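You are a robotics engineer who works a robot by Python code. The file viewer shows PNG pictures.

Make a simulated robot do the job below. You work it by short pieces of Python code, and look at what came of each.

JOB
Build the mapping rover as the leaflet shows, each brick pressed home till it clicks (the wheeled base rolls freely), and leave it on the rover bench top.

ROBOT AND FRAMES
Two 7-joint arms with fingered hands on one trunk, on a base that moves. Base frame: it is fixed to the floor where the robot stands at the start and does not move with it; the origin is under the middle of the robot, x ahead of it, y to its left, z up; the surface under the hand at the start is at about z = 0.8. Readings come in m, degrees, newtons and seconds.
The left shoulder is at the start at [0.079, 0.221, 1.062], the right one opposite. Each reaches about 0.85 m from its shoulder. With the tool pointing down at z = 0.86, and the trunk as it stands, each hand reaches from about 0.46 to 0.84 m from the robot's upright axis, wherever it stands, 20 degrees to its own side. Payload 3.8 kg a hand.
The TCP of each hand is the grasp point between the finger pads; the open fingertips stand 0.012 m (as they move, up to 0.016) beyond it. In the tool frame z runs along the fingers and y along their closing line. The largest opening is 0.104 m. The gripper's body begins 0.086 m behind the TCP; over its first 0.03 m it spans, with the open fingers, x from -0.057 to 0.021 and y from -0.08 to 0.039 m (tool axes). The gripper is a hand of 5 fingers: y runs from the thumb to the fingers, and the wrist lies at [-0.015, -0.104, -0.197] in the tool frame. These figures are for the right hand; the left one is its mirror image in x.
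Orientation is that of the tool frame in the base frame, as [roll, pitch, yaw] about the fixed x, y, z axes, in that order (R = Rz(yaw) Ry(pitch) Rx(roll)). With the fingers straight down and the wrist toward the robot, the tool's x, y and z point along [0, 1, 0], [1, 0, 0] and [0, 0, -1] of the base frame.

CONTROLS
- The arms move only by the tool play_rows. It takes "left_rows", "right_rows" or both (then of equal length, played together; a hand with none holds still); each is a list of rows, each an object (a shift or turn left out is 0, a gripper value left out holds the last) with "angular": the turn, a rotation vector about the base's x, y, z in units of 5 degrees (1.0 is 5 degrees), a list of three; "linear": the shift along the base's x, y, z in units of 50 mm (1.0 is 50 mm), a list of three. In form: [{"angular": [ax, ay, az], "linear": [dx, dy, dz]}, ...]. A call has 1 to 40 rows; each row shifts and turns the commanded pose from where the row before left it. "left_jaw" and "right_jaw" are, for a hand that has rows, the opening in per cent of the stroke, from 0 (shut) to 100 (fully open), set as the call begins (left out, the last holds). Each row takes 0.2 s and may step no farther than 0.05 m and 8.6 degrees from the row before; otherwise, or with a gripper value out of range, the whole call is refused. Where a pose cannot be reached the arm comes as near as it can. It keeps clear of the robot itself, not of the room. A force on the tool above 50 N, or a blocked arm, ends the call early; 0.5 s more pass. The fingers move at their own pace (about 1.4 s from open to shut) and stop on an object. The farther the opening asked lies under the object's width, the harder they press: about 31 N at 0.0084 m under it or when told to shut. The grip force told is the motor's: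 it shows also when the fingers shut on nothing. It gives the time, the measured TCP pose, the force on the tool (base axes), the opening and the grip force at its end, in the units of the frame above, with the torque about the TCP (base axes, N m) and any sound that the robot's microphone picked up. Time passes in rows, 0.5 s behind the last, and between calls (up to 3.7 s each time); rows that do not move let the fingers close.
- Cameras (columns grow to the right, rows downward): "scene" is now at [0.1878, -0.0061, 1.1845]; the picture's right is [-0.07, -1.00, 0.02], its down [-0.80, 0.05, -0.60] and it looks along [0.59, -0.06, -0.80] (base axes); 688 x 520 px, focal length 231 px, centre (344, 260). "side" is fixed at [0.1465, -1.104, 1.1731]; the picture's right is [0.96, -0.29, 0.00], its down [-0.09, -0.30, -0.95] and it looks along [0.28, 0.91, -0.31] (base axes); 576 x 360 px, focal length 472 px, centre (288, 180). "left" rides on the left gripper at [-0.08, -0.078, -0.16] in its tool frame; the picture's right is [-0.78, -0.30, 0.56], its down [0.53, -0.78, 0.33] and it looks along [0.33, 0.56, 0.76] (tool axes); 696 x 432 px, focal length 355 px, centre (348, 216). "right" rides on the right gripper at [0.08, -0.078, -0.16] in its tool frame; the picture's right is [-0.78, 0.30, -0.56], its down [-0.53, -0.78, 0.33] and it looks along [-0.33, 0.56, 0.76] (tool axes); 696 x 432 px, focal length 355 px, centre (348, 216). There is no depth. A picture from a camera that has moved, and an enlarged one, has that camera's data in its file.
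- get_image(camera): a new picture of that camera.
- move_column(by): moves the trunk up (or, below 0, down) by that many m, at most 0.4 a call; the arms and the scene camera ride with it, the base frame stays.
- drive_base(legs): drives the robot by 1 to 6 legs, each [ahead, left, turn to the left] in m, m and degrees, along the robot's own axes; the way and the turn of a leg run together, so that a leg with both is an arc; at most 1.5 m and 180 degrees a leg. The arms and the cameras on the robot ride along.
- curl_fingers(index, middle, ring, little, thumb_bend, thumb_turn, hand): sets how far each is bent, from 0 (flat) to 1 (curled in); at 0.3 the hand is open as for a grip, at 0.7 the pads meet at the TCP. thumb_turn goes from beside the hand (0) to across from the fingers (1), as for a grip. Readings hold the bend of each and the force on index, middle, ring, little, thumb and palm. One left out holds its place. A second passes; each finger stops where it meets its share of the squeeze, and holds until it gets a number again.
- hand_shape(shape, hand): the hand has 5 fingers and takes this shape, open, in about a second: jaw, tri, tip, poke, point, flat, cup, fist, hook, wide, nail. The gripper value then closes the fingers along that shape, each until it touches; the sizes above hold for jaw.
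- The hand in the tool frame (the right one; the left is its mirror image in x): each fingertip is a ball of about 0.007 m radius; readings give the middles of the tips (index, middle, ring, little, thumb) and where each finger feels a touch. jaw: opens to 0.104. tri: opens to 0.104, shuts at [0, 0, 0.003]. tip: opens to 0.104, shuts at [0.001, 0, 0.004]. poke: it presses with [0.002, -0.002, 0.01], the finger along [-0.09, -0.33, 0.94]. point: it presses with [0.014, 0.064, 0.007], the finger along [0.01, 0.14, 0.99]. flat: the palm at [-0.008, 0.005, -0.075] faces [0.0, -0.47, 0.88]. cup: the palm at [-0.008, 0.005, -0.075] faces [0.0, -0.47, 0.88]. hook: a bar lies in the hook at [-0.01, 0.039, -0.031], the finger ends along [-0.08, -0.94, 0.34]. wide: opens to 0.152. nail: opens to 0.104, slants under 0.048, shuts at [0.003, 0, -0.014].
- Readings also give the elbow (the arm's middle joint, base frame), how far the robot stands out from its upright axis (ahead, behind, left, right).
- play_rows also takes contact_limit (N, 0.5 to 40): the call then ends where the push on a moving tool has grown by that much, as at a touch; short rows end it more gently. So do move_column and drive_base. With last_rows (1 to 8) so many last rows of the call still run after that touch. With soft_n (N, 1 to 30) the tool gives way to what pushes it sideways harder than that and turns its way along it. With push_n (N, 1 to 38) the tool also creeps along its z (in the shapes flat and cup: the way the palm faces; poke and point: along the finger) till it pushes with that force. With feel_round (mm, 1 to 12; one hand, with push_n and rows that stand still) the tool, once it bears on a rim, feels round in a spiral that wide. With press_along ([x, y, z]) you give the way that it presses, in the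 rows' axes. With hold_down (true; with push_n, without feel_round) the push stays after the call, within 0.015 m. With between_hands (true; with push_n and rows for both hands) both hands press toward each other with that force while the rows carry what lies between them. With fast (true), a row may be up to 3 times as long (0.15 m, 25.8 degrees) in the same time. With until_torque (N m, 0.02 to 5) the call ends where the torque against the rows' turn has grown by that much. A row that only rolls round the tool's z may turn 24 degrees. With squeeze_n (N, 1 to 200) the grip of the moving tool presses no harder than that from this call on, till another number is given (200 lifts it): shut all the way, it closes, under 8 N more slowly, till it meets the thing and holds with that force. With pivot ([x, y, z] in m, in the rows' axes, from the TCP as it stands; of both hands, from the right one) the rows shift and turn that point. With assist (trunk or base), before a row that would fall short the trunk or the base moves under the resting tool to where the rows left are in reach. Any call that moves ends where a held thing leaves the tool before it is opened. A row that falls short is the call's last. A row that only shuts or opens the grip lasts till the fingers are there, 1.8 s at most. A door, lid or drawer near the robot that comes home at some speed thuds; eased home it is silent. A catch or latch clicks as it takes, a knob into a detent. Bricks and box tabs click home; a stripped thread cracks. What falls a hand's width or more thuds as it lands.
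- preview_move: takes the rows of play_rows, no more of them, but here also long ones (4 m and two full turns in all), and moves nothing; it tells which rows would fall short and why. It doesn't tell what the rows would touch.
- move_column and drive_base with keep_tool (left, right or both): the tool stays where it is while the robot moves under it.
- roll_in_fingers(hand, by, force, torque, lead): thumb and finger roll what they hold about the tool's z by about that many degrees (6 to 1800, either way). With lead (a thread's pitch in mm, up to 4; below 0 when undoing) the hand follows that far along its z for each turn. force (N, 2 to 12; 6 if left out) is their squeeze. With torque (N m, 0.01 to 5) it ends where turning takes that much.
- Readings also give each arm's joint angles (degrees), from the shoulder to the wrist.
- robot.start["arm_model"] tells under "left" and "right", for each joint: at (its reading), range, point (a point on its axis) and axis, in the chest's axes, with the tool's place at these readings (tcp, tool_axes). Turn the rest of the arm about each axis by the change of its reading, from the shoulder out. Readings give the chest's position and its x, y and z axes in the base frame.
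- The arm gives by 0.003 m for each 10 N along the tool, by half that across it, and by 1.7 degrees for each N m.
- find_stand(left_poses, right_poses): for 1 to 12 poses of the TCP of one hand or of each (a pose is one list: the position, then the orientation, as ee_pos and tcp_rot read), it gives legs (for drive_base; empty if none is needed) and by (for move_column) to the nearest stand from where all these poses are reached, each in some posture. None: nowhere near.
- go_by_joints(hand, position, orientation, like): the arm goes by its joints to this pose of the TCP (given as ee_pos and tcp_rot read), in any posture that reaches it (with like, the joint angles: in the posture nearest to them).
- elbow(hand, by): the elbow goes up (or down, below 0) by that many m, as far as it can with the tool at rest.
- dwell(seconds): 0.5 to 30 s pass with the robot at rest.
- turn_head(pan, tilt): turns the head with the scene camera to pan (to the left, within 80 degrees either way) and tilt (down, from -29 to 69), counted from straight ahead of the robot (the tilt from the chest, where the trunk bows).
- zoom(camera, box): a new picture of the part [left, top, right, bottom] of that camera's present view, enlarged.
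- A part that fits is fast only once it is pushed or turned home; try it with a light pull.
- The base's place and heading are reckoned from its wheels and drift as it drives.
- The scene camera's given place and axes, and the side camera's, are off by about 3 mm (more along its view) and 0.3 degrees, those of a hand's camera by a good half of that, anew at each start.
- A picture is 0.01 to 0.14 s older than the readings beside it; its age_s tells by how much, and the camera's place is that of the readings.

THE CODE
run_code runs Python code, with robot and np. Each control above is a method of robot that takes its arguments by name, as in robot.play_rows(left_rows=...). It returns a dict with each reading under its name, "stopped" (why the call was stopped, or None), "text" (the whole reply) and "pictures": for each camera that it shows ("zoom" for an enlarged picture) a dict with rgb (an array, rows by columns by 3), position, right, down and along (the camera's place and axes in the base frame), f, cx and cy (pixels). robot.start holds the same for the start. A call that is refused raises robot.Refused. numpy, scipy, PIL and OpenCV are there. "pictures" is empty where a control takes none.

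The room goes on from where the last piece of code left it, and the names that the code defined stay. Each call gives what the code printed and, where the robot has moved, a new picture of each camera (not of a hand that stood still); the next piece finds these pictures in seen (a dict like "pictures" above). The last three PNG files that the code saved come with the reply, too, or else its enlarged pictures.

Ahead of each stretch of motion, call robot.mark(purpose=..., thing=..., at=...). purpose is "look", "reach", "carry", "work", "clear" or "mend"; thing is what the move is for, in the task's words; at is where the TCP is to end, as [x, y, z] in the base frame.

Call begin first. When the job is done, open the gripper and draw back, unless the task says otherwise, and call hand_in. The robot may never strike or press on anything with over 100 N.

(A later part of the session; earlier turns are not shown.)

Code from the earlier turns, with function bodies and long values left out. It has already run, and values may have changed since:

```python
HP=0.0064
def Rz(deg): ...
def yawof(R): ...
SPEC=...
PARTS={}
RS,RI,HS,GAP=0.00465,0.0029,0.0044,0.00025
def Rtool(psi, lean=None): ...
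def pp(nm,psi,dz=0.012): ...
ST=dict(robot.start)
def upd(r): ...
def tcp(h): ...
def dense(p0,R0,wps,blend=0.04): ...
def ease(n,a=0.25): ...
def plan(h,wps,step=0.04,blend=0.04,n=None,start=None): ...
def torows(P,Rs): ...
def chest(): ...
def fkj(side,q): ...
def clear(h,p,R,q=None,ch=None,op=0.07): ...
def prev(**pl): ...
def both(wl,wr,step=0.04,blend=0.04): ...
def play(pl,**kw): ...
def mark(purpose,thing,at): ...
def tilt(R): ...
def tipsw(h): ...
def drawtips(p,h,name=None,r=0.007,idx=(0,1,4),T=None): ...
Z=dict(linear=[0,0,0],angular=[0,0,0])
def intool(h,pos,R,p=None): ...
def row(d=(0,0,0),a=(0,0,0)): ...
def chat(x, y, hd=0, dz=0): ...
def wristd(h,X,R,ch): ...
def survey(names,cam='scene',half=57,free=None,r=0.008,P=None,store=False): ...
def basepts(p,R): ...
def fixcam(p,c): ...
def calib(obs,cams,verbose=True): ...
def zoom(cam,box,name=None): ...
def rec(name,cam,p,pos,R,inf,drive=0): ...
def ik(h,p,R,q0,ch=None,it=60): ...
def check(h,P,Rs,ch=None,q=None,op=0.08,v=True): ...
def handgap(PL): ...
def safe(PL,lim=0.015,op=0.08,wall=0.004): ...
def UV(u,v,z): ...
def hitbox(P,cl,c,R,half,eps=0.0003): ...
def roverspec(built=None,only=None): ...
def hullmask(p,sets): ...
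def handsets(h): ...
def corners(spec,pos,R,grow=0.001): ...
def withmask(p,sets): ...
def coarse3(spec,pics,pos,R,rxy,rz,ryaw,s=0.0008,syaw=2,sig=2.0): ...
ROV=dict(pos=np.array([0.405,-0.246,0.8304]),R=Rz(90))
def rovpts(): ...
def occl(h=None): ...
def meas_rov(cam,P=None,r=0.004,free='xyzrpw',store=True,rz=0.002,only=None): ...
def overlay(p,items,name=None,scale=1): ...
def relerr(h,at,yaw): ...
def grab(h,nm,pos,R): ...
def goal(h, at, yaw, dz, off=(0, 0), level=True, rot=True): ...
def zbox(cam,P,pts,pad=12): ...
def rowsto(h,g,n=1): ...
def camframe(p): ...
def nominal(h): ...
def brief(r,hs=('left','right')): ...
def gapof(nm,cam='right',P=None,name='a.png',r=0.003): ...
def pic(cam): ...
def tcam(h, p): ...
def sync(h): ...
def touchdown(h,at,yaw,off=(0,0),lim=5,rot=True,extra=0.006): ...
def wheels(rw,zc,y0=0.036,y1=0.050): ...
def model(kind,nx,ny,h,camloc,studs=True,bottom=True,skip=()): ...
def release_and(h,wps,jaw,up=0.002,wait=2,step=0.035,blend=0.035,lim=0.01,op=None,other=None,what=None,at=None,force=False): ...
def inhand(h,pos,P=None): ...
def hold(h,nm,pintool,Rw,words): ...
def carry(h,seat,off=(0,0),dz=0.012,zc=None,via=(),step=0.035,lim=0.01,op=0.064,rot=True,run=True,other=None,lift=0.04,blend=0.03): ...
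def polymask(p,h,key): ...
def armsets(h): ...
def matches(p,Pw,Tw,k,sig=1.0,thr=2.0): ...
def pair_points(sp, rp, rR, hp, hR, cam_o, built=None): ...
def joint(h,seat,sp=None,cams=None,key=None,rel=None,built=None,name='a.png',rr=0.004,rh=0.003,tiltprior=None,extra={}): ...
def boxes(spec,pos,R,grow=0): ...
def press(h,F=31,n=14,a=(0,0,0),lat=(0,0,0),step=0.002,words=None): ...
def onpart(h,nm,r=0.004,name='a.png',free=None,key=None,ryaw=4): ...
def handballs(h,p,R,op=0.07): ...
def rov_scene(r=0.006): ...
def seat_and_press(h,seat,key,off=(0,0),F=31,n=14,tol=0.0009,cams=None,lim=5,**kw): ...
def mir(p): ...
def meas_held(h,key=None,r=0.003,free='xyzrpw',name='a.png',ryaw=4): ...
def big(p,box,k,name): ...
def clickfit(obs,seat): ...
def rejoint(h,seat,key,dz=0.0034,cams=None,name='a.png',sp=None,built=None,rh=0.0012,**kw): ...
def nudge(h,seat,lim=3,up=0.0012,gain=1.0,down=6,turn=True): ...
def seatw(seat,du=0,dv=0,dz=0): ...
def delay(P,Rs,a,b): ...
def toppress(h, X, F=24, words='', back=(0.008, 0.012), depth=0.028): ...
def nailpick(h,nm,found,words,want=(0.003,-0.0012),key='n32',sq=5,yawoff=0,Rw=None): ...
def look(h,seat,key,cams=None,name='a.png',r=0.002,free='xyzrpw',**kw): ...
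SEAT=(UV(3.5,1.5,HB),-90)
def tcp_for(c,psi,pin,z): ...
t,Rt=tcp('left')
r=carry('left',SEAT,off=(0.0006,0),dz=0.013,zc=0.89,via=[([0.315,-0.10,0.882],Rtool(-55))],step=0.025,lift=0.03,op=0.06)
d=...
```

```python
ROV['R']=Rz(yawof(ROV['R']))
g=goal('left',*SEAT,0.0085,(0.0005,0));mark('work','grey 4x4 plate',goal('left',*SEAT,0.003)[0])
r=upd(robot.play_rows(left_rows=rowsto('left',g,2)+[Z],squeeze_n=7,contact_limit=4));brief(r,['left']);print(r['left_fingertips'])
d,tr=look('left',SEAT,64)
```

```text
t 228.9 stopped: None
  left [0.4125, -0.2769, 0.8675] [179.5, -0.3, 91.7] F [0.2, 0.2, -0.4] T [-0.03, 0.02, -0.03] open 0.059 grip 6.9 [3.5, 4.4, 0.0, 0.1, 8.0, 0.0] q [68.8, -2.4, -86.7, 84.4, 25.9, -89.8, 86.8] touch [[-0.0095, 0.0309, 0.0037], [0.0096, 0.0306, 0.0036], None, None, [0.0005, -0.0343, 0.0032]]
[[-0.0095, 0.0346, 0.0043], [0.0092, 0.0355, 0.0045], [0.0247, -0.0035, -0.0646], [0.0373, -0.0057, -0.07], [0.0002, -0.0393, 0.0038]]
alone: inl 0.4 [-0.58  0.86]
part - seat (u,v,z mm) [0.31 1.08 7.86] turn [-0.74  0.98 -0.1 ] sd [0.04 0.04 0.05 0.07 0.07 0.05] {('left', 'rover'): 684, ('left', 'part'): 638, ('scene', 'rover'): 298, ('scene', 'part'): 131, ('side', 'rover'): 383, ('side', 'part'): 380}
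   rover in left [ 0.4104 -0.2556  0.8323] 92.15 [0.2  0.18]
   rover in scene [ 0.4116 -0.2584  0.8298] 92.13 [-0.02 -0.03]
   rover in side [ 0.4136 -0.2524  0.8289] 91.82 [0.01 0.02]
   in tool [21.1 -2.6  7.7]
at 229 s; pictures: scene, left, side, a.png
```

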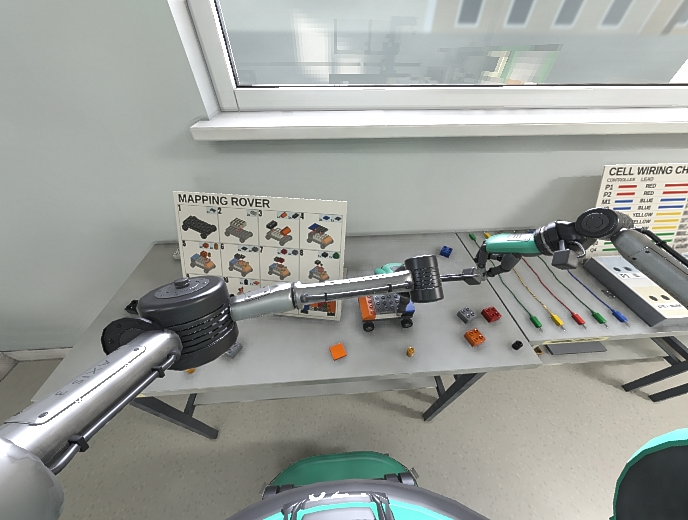

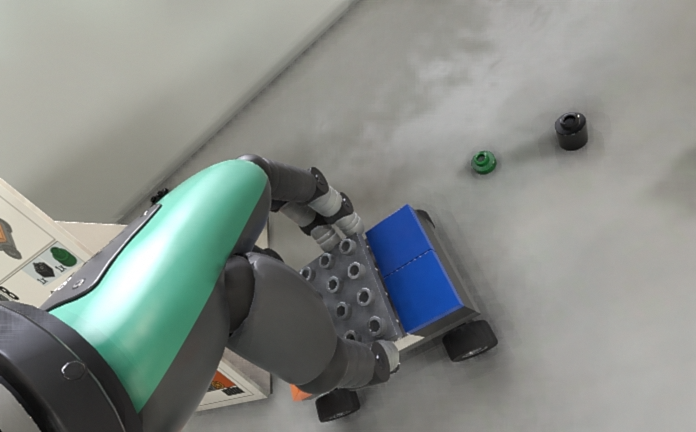

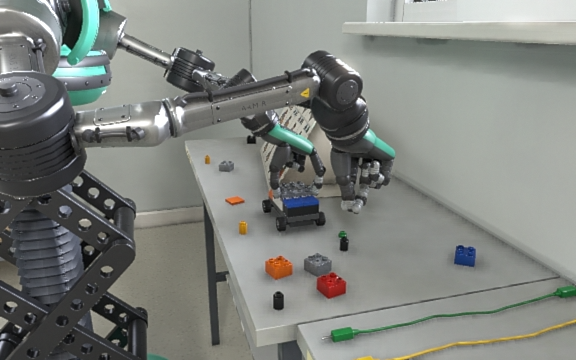

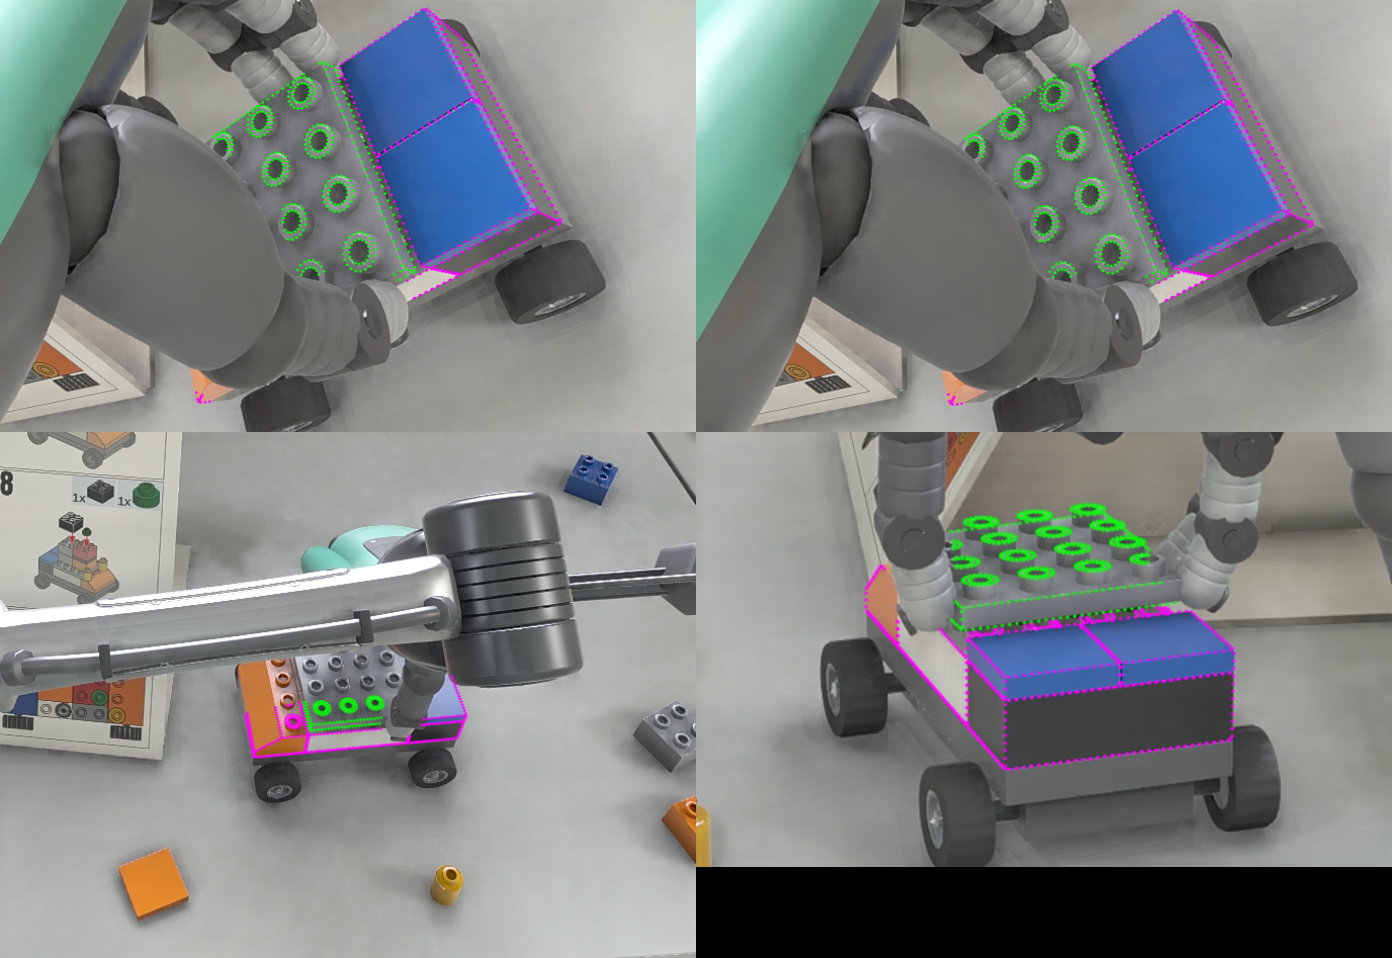

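```python
ROV['R']=Rz(yawof(ROV['R']))
touchdown('left',*SEAT,off=(0.0003,0),lim=3.5);d,tr=look('left',SEAT,64)
```

```text
t 231.1 stopped: stopped in row 8 (left hand): the force on the tool changed by as much as was asked; the commanded pose now lies on the row's line, as far along as the tool got
  left [0.4132, -0.2767, 0.8603] [180.0, -1.2, 91.6] F [0.0, 0.4, 2.0] T [0.0, 0.0, -0.07] open 0.0578 grip 6.9 [2.8, 5.0, 0.0, 0.0, 7.5, 0.0] q [68.6, -3.3, -86.9, 82.6, 26.0, -89.7, 86.0] touch [[-0.0085, 0.0304, 0.0038], [0.0099, 0.0294, 0.0045], None, None, [-0.0003, -0.0345, 0.0031]]
alone: inl 0.38 [ 0.48 -0.55]
part - seat (u,v,z mm) [ 0.11 -0.12  3.52] turn [ 0.03 -1.12 -0.13] sd [0.04 0.04 0.05 0.07 0.07 0.05] {('left', 'rover'): 679, ('left', 'part'): 626, ('scene', 'rover'): 286, ('scene', 'part'): 143, ('side', 'rover'): 343, ('side', 'part'): 388}
   rover in left [ 0.4101 -0.256   0.833 ] 92.24 [0.2  0.29]
   rover in scene [ 0.4116 -0.2584  0.8297] 92.21 [-0.02  0.01]
   rover in side [ 0.4135 -0.2528  0.829 ] 91.95 [-0.03  0.02]
   in tool [21.3 -2.4  6.4]
at 231 s; pictures: scene, left, side, a.png
```

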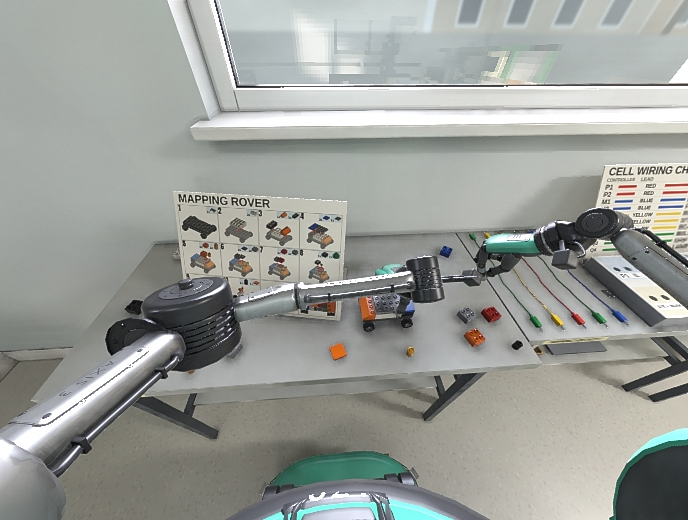

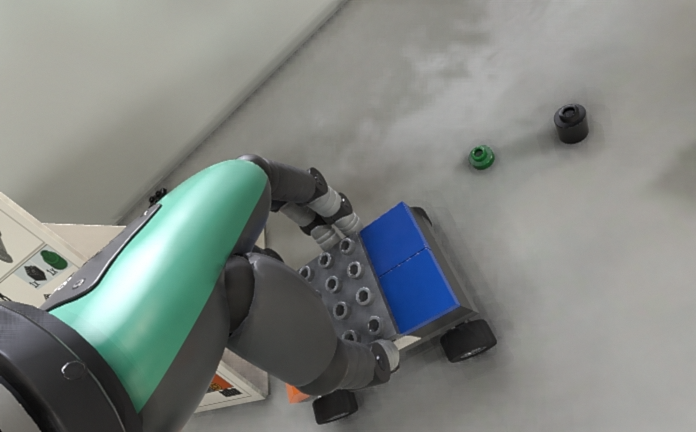

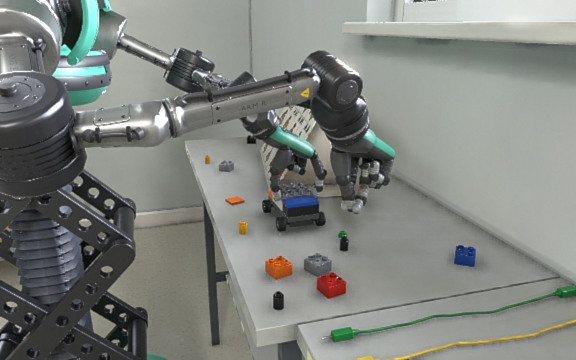

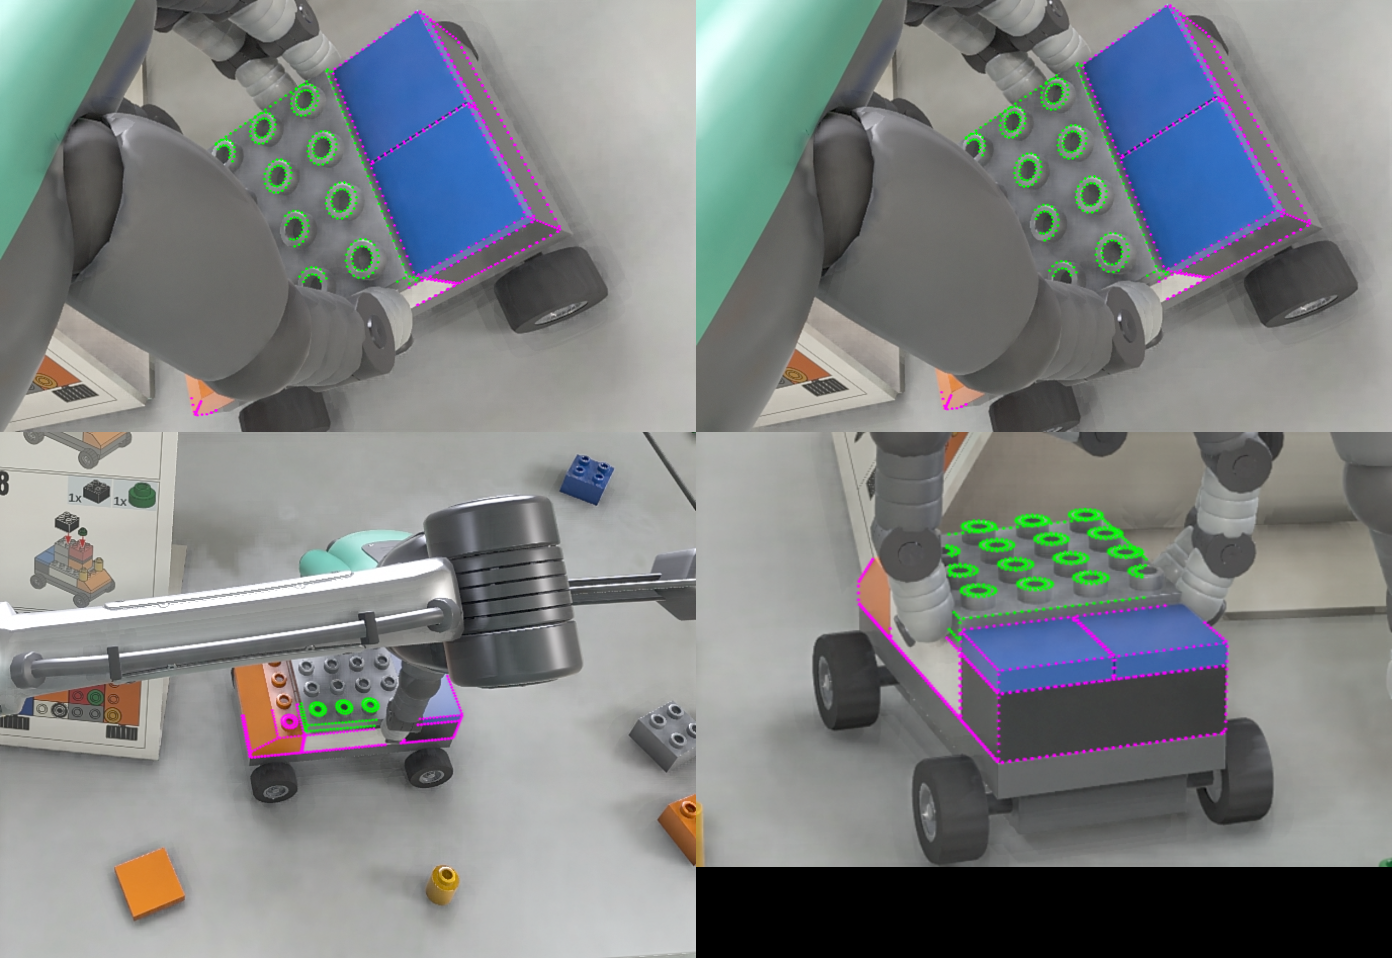

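```python
t,Rt=tcp('left');a1=PARTS['amber1']['pos']
XP=seatw(SEAT,0,0,0.0033+HP+HS+0.0105);print(XP)
wl=[(t+[0,0,0.035],None),([0.372,-0.14,0.915],None),([0.375,0.07,0.905],Rtool(-15)),([0.31,0.19,0.87],Rtool(-30)),(np.r_[a1[:2],0.85],Rtool(-30))]
wr=[(XP+[0,-0.02,0.03],Rtool(47)),(XP+[0,0,0.012],Rtool(47))]
r=release_and('left',wl,72,up=0.001,wait=2,other=('right',wr),what=('clear','grey 4x4 plate'))
if r: d,tr=rejoint('right',SEAT,None,sp=SPEC['p44'])
```

```text
[ 0.4101 -0.256   0.8748]
left rows 20 leaf (0.022, 1, 6) wall (0.274, 5) sill 0.286 ikerr 0.0002 q [ 58. 103. -87. 131.  67. -23.   8.]
right rows 20 leaf (0.046, 5, 20) wall (0.264, 6) sill 0.246 ikerr 0.0002 q [ 27.  45. -30. 117.  55. -70.  -5.]
hand gap 0.064
['every row is in reach']
SAFE
t 236.1 stopped: None
  left [0.2969, 0.1957, 0.8526] [-179.7, -0.2, 60.3] F [-1.4, -0.3, -0.1] T [-0.04, 0.01, 0.01] open 0.0741 grip 0.1 [0.0, 0.1, 0.0, 0.0, 0.0, 0.0] q [62.0, 102.6, -90.3, 131.7, 65.9, -24.8, 8.8] touch None
  right [0.409, -0.2558, 0.8865] [-179.8, 0.3, 136.9] F [-0.3, -0.1, 0.1] T [0.06, 0.01, 0.02] open 0.0001 grip 30.8 [0.0, 0.0, 0.0, 0.0, 0.1, 0.0] q [26.6, 45.0, -29.7, 117.4, 55.0, -70.5, -5.2] touch None
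part - seat (u,v,z mm) [-0.01 -0.01  3.53] turn [ 0.1 -1.1 -0. ] sd [0.03 0.03 0.04 0.07 0.06 0.04] {('right', 'rover'): 903, ('right', 'part'): 851, ('scene', 'rover'): 499, ('scene', 'part'): 428, ('side', 'rover'): 407, ('side', 'part'): 480}
   rover in right [ 0.4107 -0.2556  0.8319] 92.12 [0.02 0.06]
   rover in scene [ 0.412  -0.2585  0.829 ] 92.25 [ 0.07 -0.04]
   rover in side [ 0.4134 -0.253   0.8291] 91.97 [0.07 0.01]
at 236 s; pictures: scene, right, left, side, a.png
```

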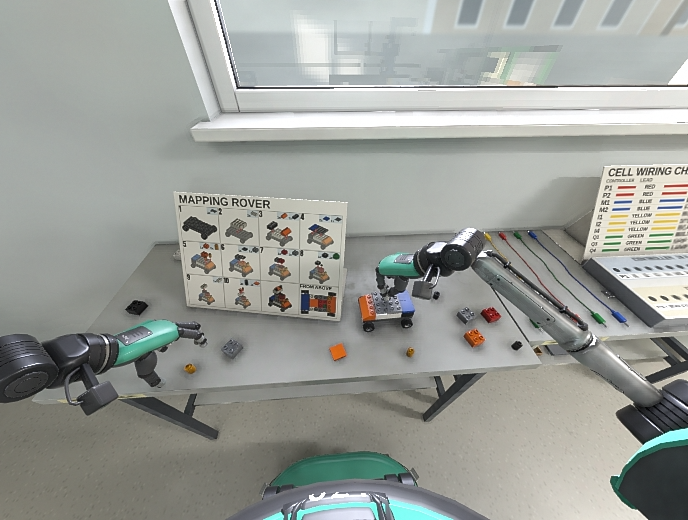

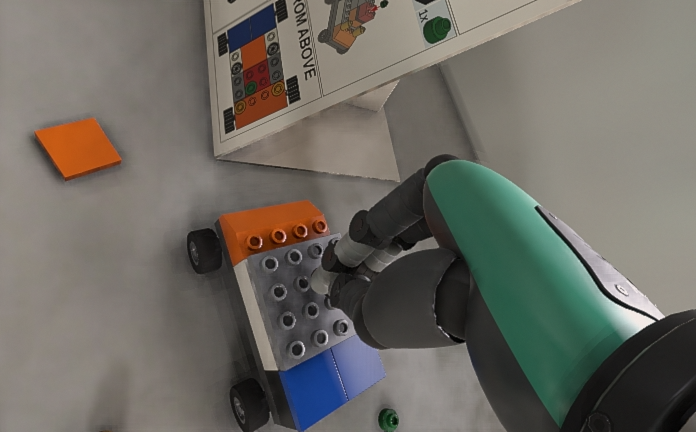

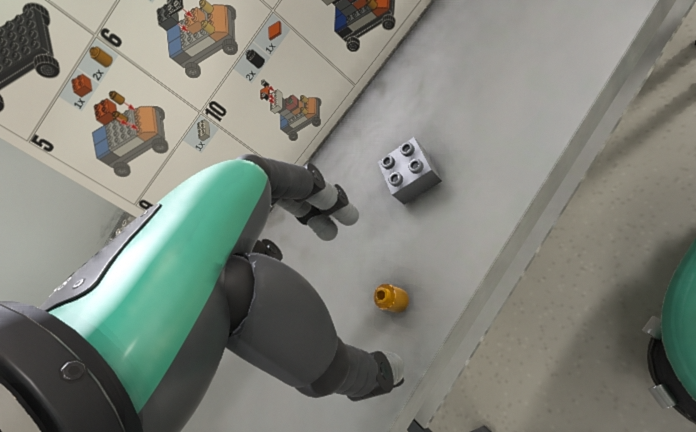

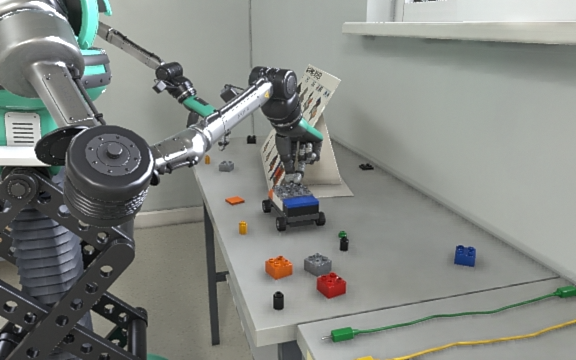

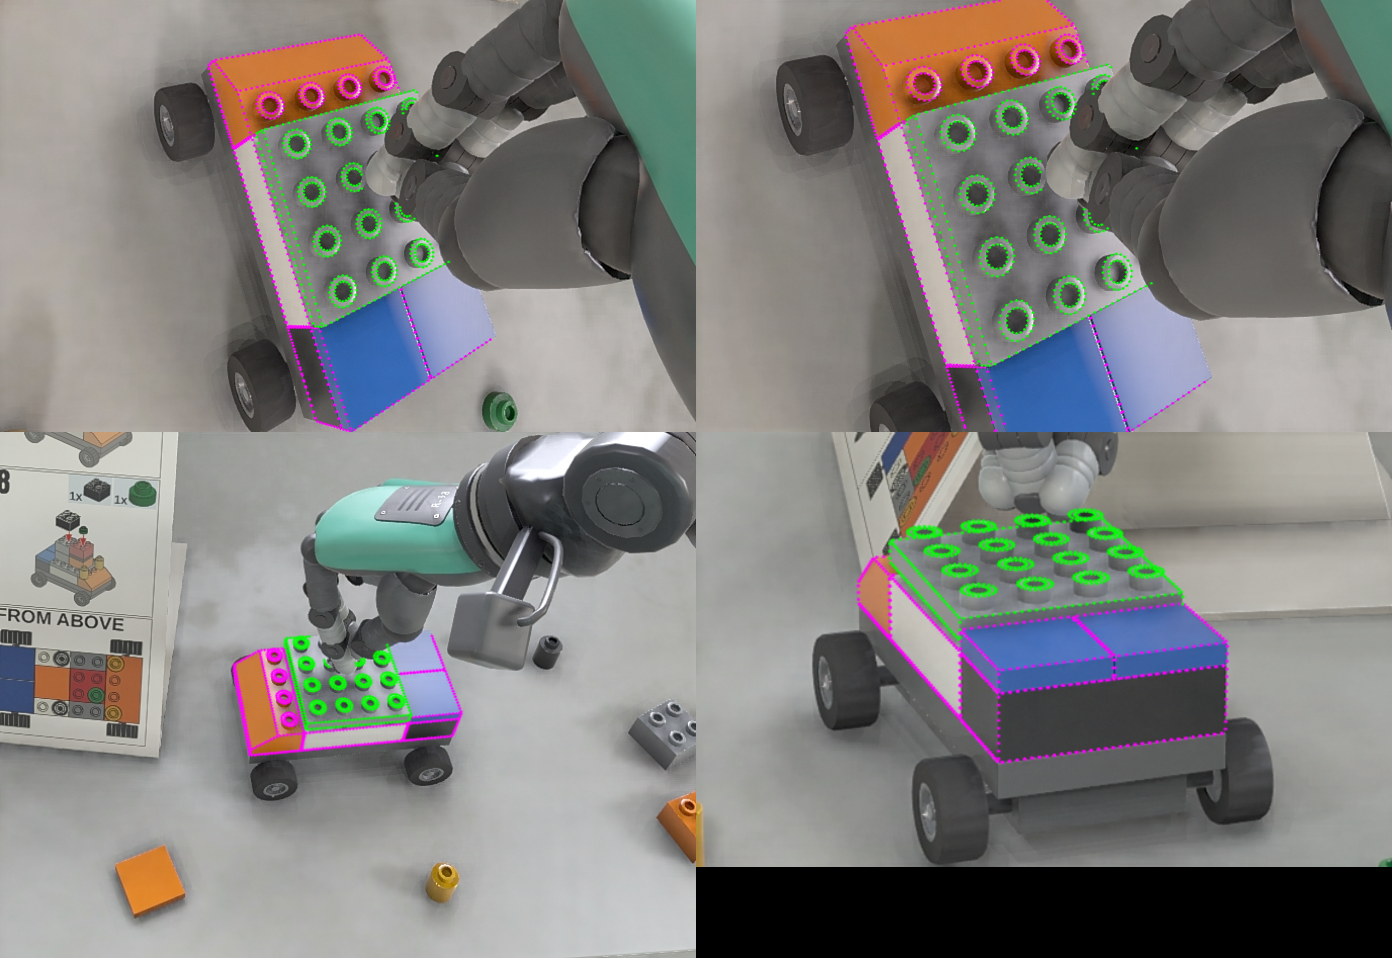

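```python
r=toppress('right',seatw(SEAT,0.002,0,0.0033+HP+HS+0.009),F=35,words='grey 4x4 plate',depth=0.036,back=(0.010,0.014))
d,tr=rejoint('right',SEAT,None,sp=SPEC['p44'],dz=0.001)
```

```text
t 240.7 stopped: None
  right [0.4128, -0.2518, 0.896] [179.1, 0.6, 136.8] F [-0.7, 0.3, -0.1] T [0.01, -0.01, -0.01] open 0.0001 grip 28.8 [0.1, 0.1, 0.0, 0.0, 0.1, 0.1] q [27.4, 44.6, -29.6, 118.0, 54.8, -70.6, -4.7] touch None
  + a touch in row 16; it went on from row 22 : 
  > a touch in row 16; it went on from row 22
part - seat (u,v,z mm) [-0.05 -0.02  1.74] turn [0.79 2.35 0.05] sd [0.03 0.03 0.03 0.06 0.05 0.04] {('right', 'rover'): 912, ('right', 'part'): 1072, ('scene', 'rover'): 514, ('scene', 'part'): 427, ('side', 'rover'): 407, ('side', 'part'): 431}
   rover in right [ 0.4111 -0.2549  0.8319] 92.04 [0.09 0.03]
   rover in scene [ 0.412  -0.2576  0.8289] 92.2 [ 0.07 -0.01]
   rover in side [ 0.4133 -0.2523  0.8292] 91.89 [0.05 0.04]
at 241 s; pictures: scene, right, side, a.png
```

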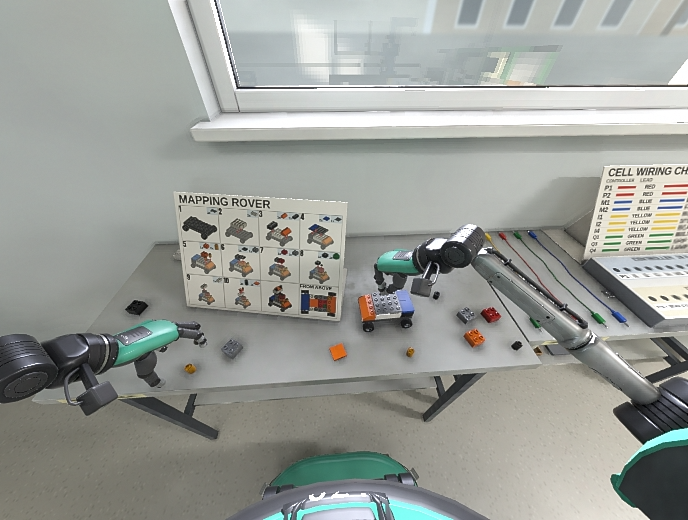

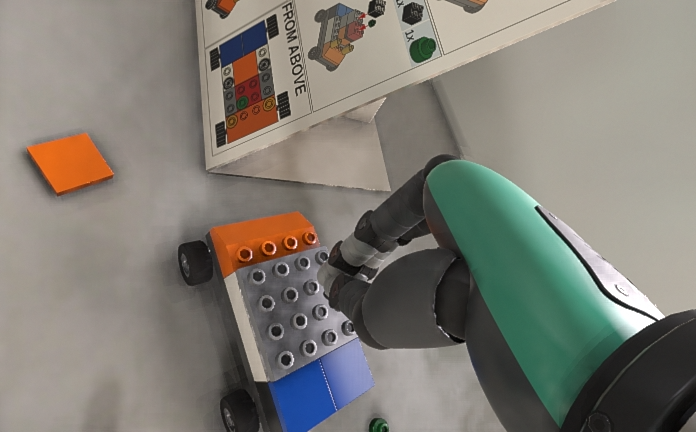

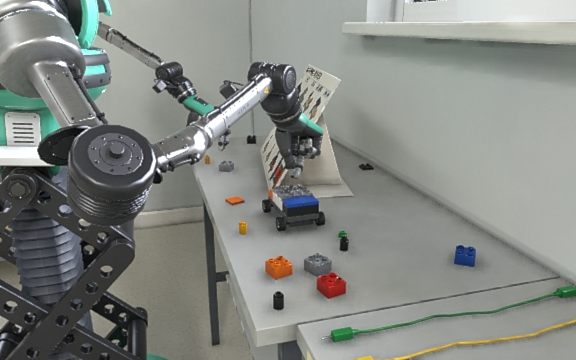

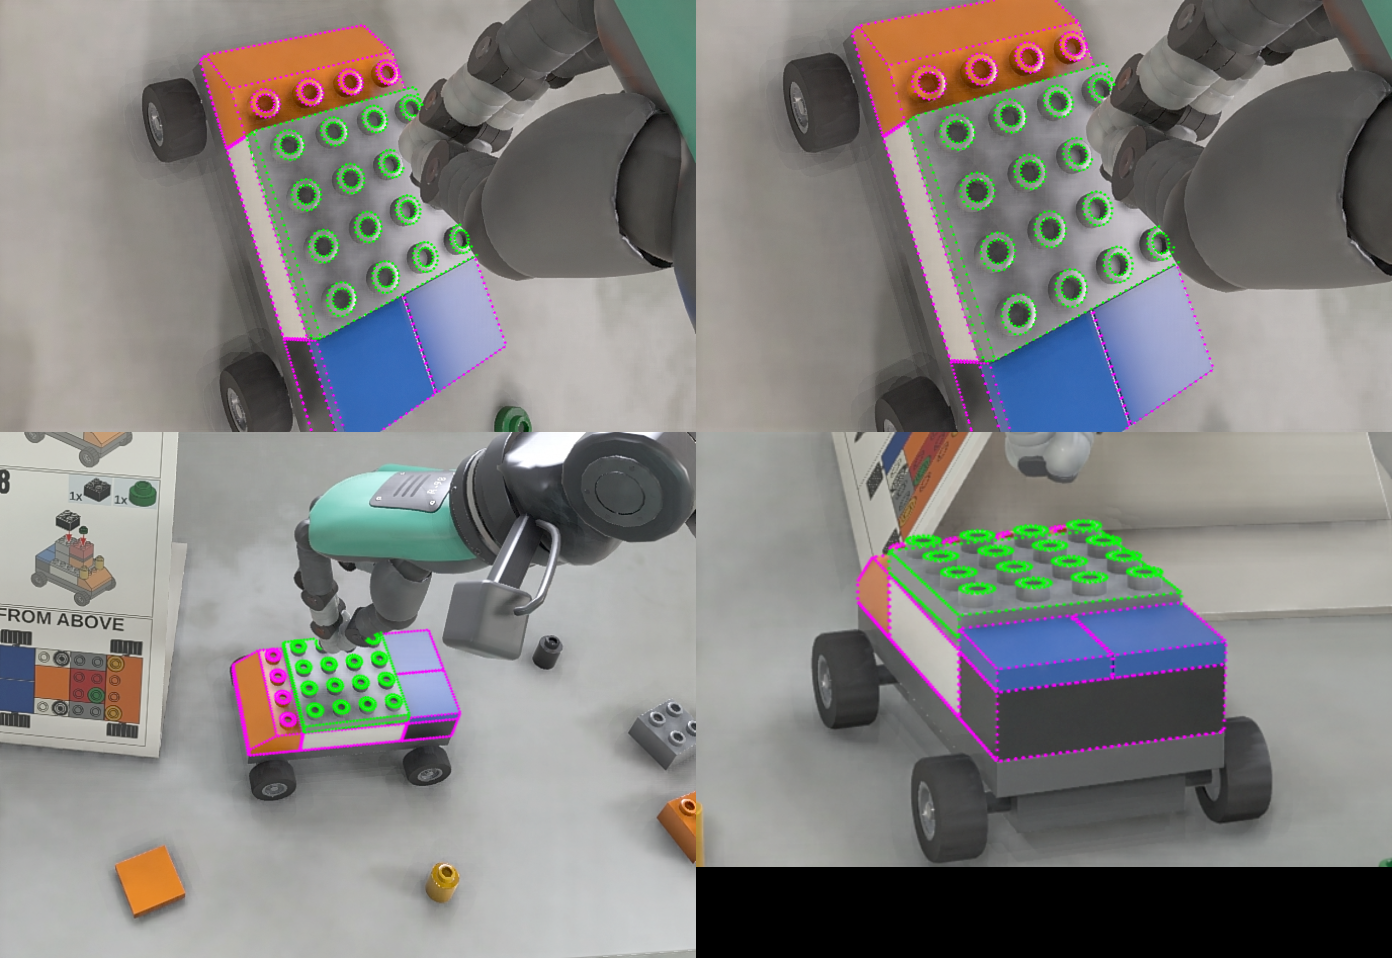

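```python
print(ST['right_fingertips'])
X=seatw(SEAT,-0.016,0.003,0.0027+HP+HS+0.009)
mark('work','grey 4x4 plate',X);t,Rt=tcp('right')
r=play(dict(right=plan('right',[(X+[0,0,0.010],Rtool(47))],0.012)))
r=toppress('right',X,F=35,words='grey 4x4 plate',depth=0.036,back=(0.008,0.010))
d,tr=rejoint('right',SEAT,None,sp=SPEC['p44'],dz=0.0005)
```

```text
[[0.0049, 0.0051, 0.0043], [-0.0073, 0.0, 0.0025], [-0.0248, -0.0059, -0.0638], [-0.0372, -0.0058, -0.069], [0.0005, -0.0001, -0.0002]]
t 246.5 stopped: None
  right [0.4141, -0.2705, 0.8877] [178.9, 0.4, 136.7] F [-0.1, 0.6, 0.0] T [-0.02, 0.0, 0.0] open 0.0001 grip 30.6 [0.1, 0.1, 0.0, 0.0, 0.0, 0.0] q [25.0, 47.4, -27.6, 117.3, 57.4, -68.0, -7.3] touch None
  + a touch in row 16; it went on from row 21 : 
  > a touch in row 16; it went on from row 21
part - seat (u,v,z mm) [-1.77  0.31  0.95] turn [ 0.07 -1.03 -0.03] sd [0.04 0.03 0.04 0.07 0.06 0.05] {('right', 'rover'): 888, ('right', 'part'): 427, ('scene', 'rover'): 506, ('scene', 'part'): 199, ('side', 'rover'): 364, ('side', 'part'): 444}
   rover in right [ 0.4089 -0.2513  0.8315] 92.25 [ 0.27 -0.17]
   rover in scene [ 0.4119 -0.2533  0.8286] 92.23 [ 0.04 -0.01]
   rover in side [ 0.4133 -0.2473  0.829 ] 91.93 [-0.07 -0.03]
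at 247 s; pictures: scene, right, side, a.png
```

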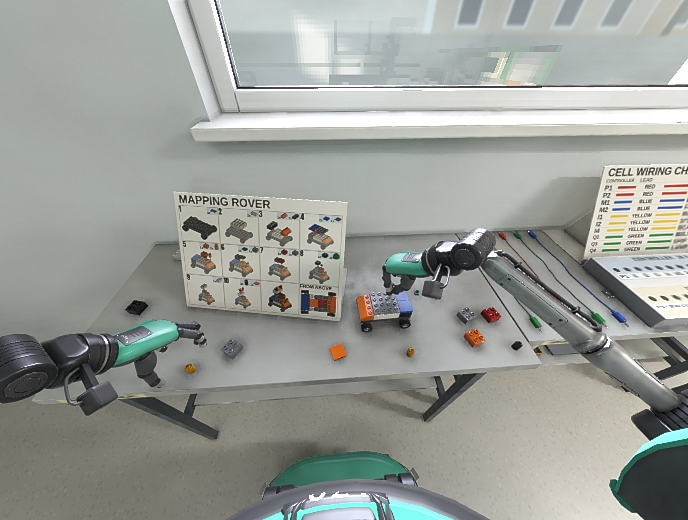

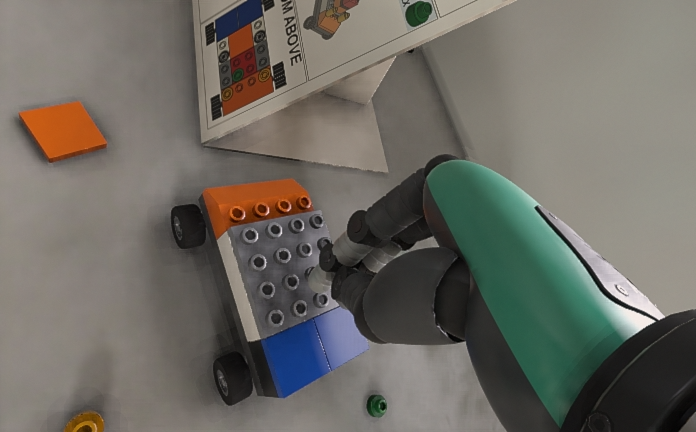

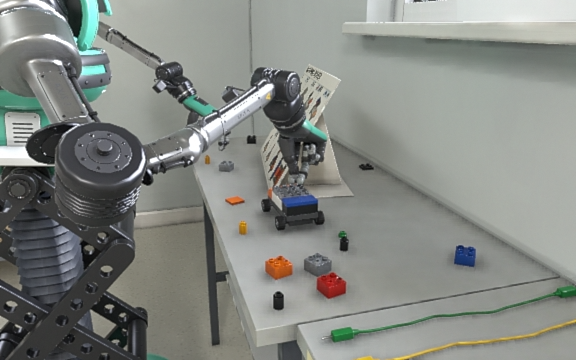

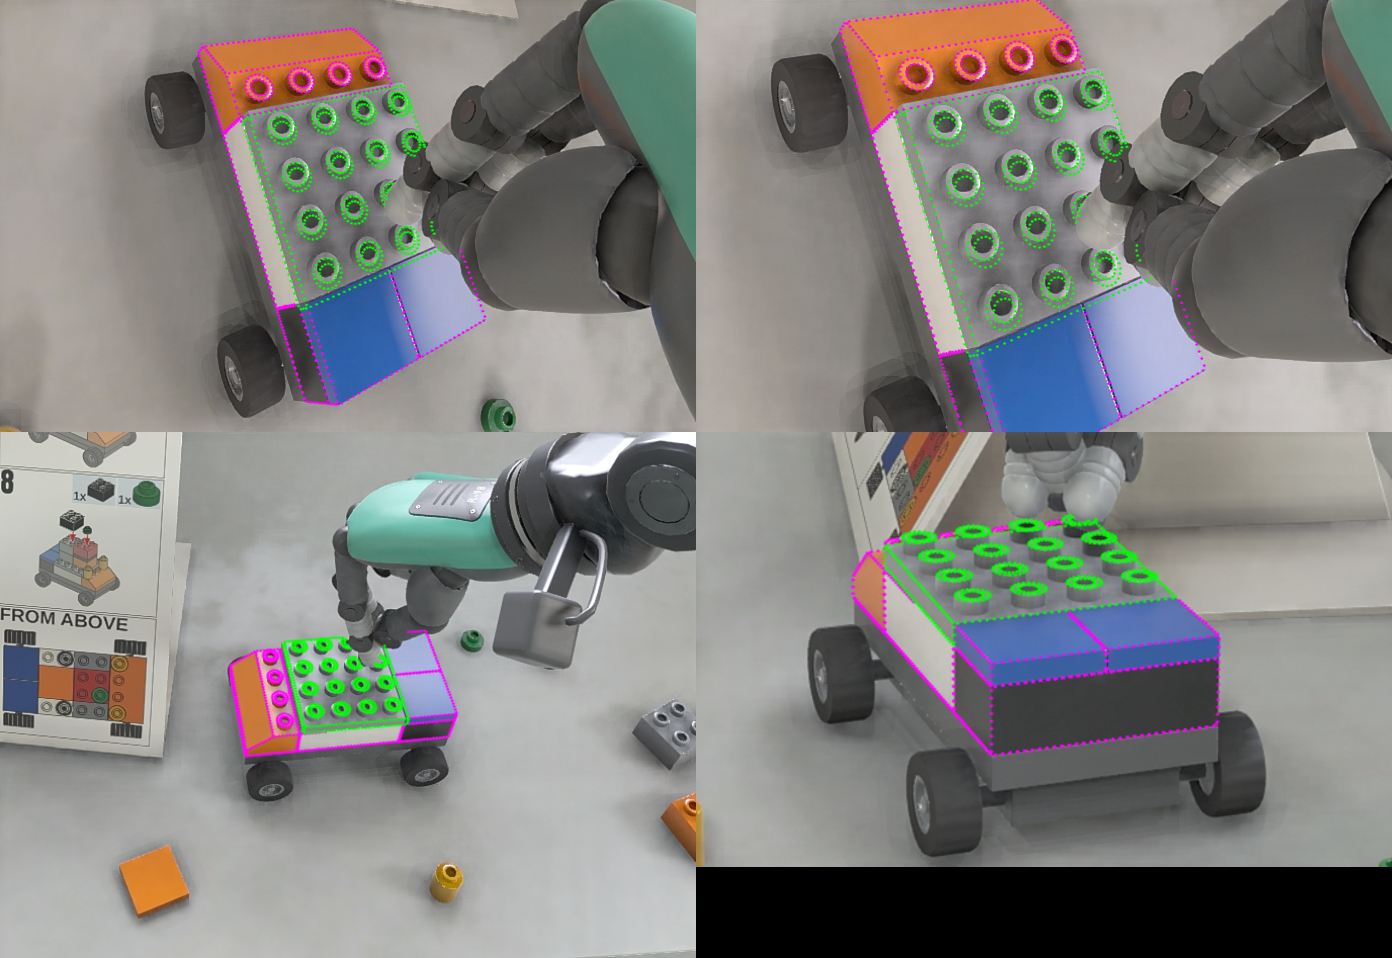

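```python
d,tr=rejoint('right',SEAT,None,sp=SPEC['p44'],dz=0.0008,rh=0.0005);print(ST['last']['text'][-600:])
z=zoom('scene',[345,275,431,340],'b.png')
```

```text
part - seat (u,v,z mm) [ 0.01 -0.05  0.33] turn [-0.04 -1.12 -0.02] sd [0.03 0.03 0.03 0.06 0.05 0.04] {('right', 'rover'): 896, ('right', 'part'): 1063, ('scene', 'rover'): 487, ('scene', 'part'): 488, ('side', 'rover'): 400, ('side', 'part'): 448}
   rover in right [ 0.4089 -0.2513  0.8315] 92.14 [0.08 0.01]
   rover in scene [ 0.4118 -0.2533  0.829 ] 92.18 [ 0.03 -0.01]
   rover in side [ 0.4131 -0.2482  0.8293] 91.89 [0.02 0.01]
 -0.0007, 0.0012], [-0.0256, -0.005, -0.0639], [-0.0371, -0.0054, -0.0693], [0.0, 0.0062, -0.0014]]
right_joint angles: [25.0, 47.4, -27.6, 117.3, 57.4, -68.0, -7.3]
right_elbow: [0.0886, -0.543, 1.0117]
right joints allow a turn about the tool's z of: [90.0, -180.0]
a touch in row 16; it went on from row 21
trunk travel left (down, up): [-0.273, 0.184]
robot x, y, heading: [-0.039, -0.1196, 0.2]
stands out: [0.516, 0.363, 0.577, 0.507]
chest position: [-0.0466, -0.1187, 1.2003]
chest axes: [[0.9959, -0.0007, -0.0904], [0.0007, 1.0, 0.0], [0.0904, -0.0001, 0.9959]]
head pan, tilt: [-4.1, 39.3]
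at 247 s; pictures: a.png, b.png
```

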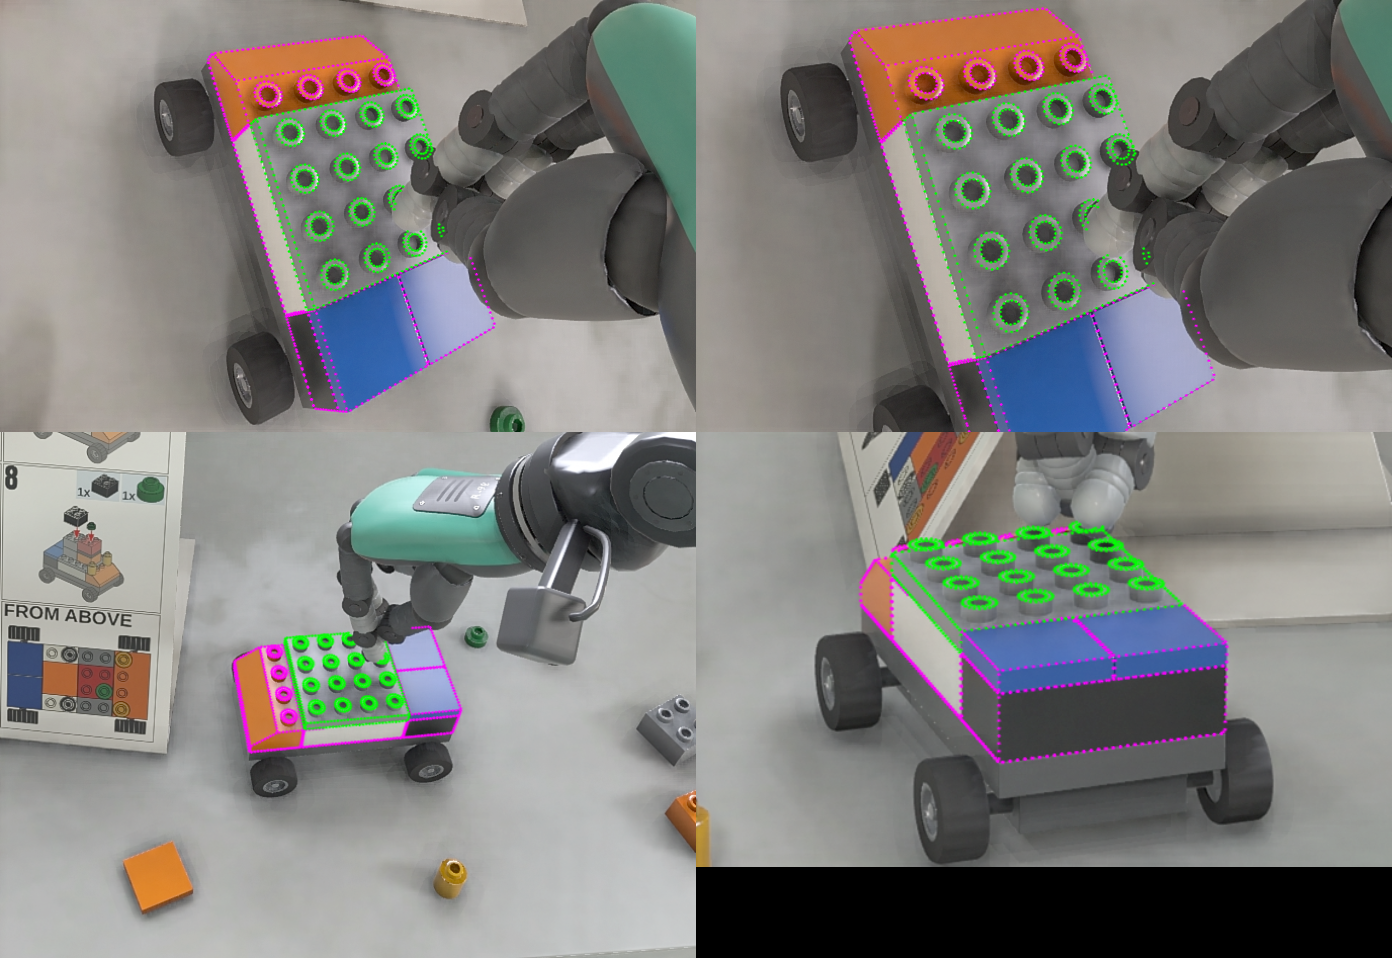

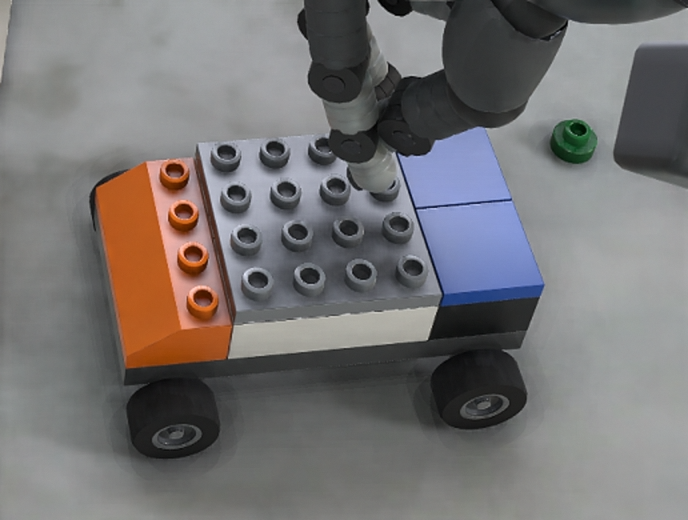

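```python
X=seatw(SEAT,0.004,0.002,0.0005+HP+HS+0.009)
mark('work','grey 4x4 plate',X);t,Rt=tcp('right')
r=play(dict(right=plan('right',[(X+[0,0,0.010],Rtool(47))],0.012)))
r=toppress('right',X,F=36,words='grey 4x4 plate',depth=0.036,back=(0.008,0.010))
rov_scene();d,tr=rejoint('right',SEAT,None,sp=SPEC['p44'],dz=0.0002,rh=0.0005)
```

```text
t 252.9 stopped: None
  right [0.4121, -0.2471, 0.8858] [179.0, 0.2, 137.1] F [-0.4, 0.0, -0.3] T [0.03, -0.02, 0.02] open 0.0001 grip 31.4 [0.1, 0.0, 0.1, 0.1, 0.0, 0.1] q [26.8, 44.3, -30.5, 117.2, 54.5, -69.2, -5.2] touch None
  + a touch in row 16; it went on from row 21 : 
  + heard : click
  > a touch in row 16; it went on from row 21
rover/scene [ 0.4114 -0.2561  0.83  ] yaw 92.24 tilt [0. 0.] inl 0.43 1018 sd [0.05 0.05 0.07]
part - seat (u,v,z mm) [ 0.09 -0.09 -0.12] turn [-0.24 -0.16 -0.05] sd [0.03 0.03 0.03 0.06 0.05 0.04] {('right', 'rover'): 863, ('right', 'part'): 938, ('scene', 'rover'): 482, ('scene', 'part'): 443, ('side', 'rover'): 389, ('side', 'part'): 461}
   rover in right [ 0.4095 -0.2531  0.8323] 92.09 [0.04 0.1 ]
   rover in scene [ 0.4118 -0.2562  0.8294] 92.22 [0.03 0.01]
   rover in side [ 0.4133 -0.2508  0.8291] 91.84 [-0.    0.05]
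at 253 s; pictures: scene, right, side, a.png
```

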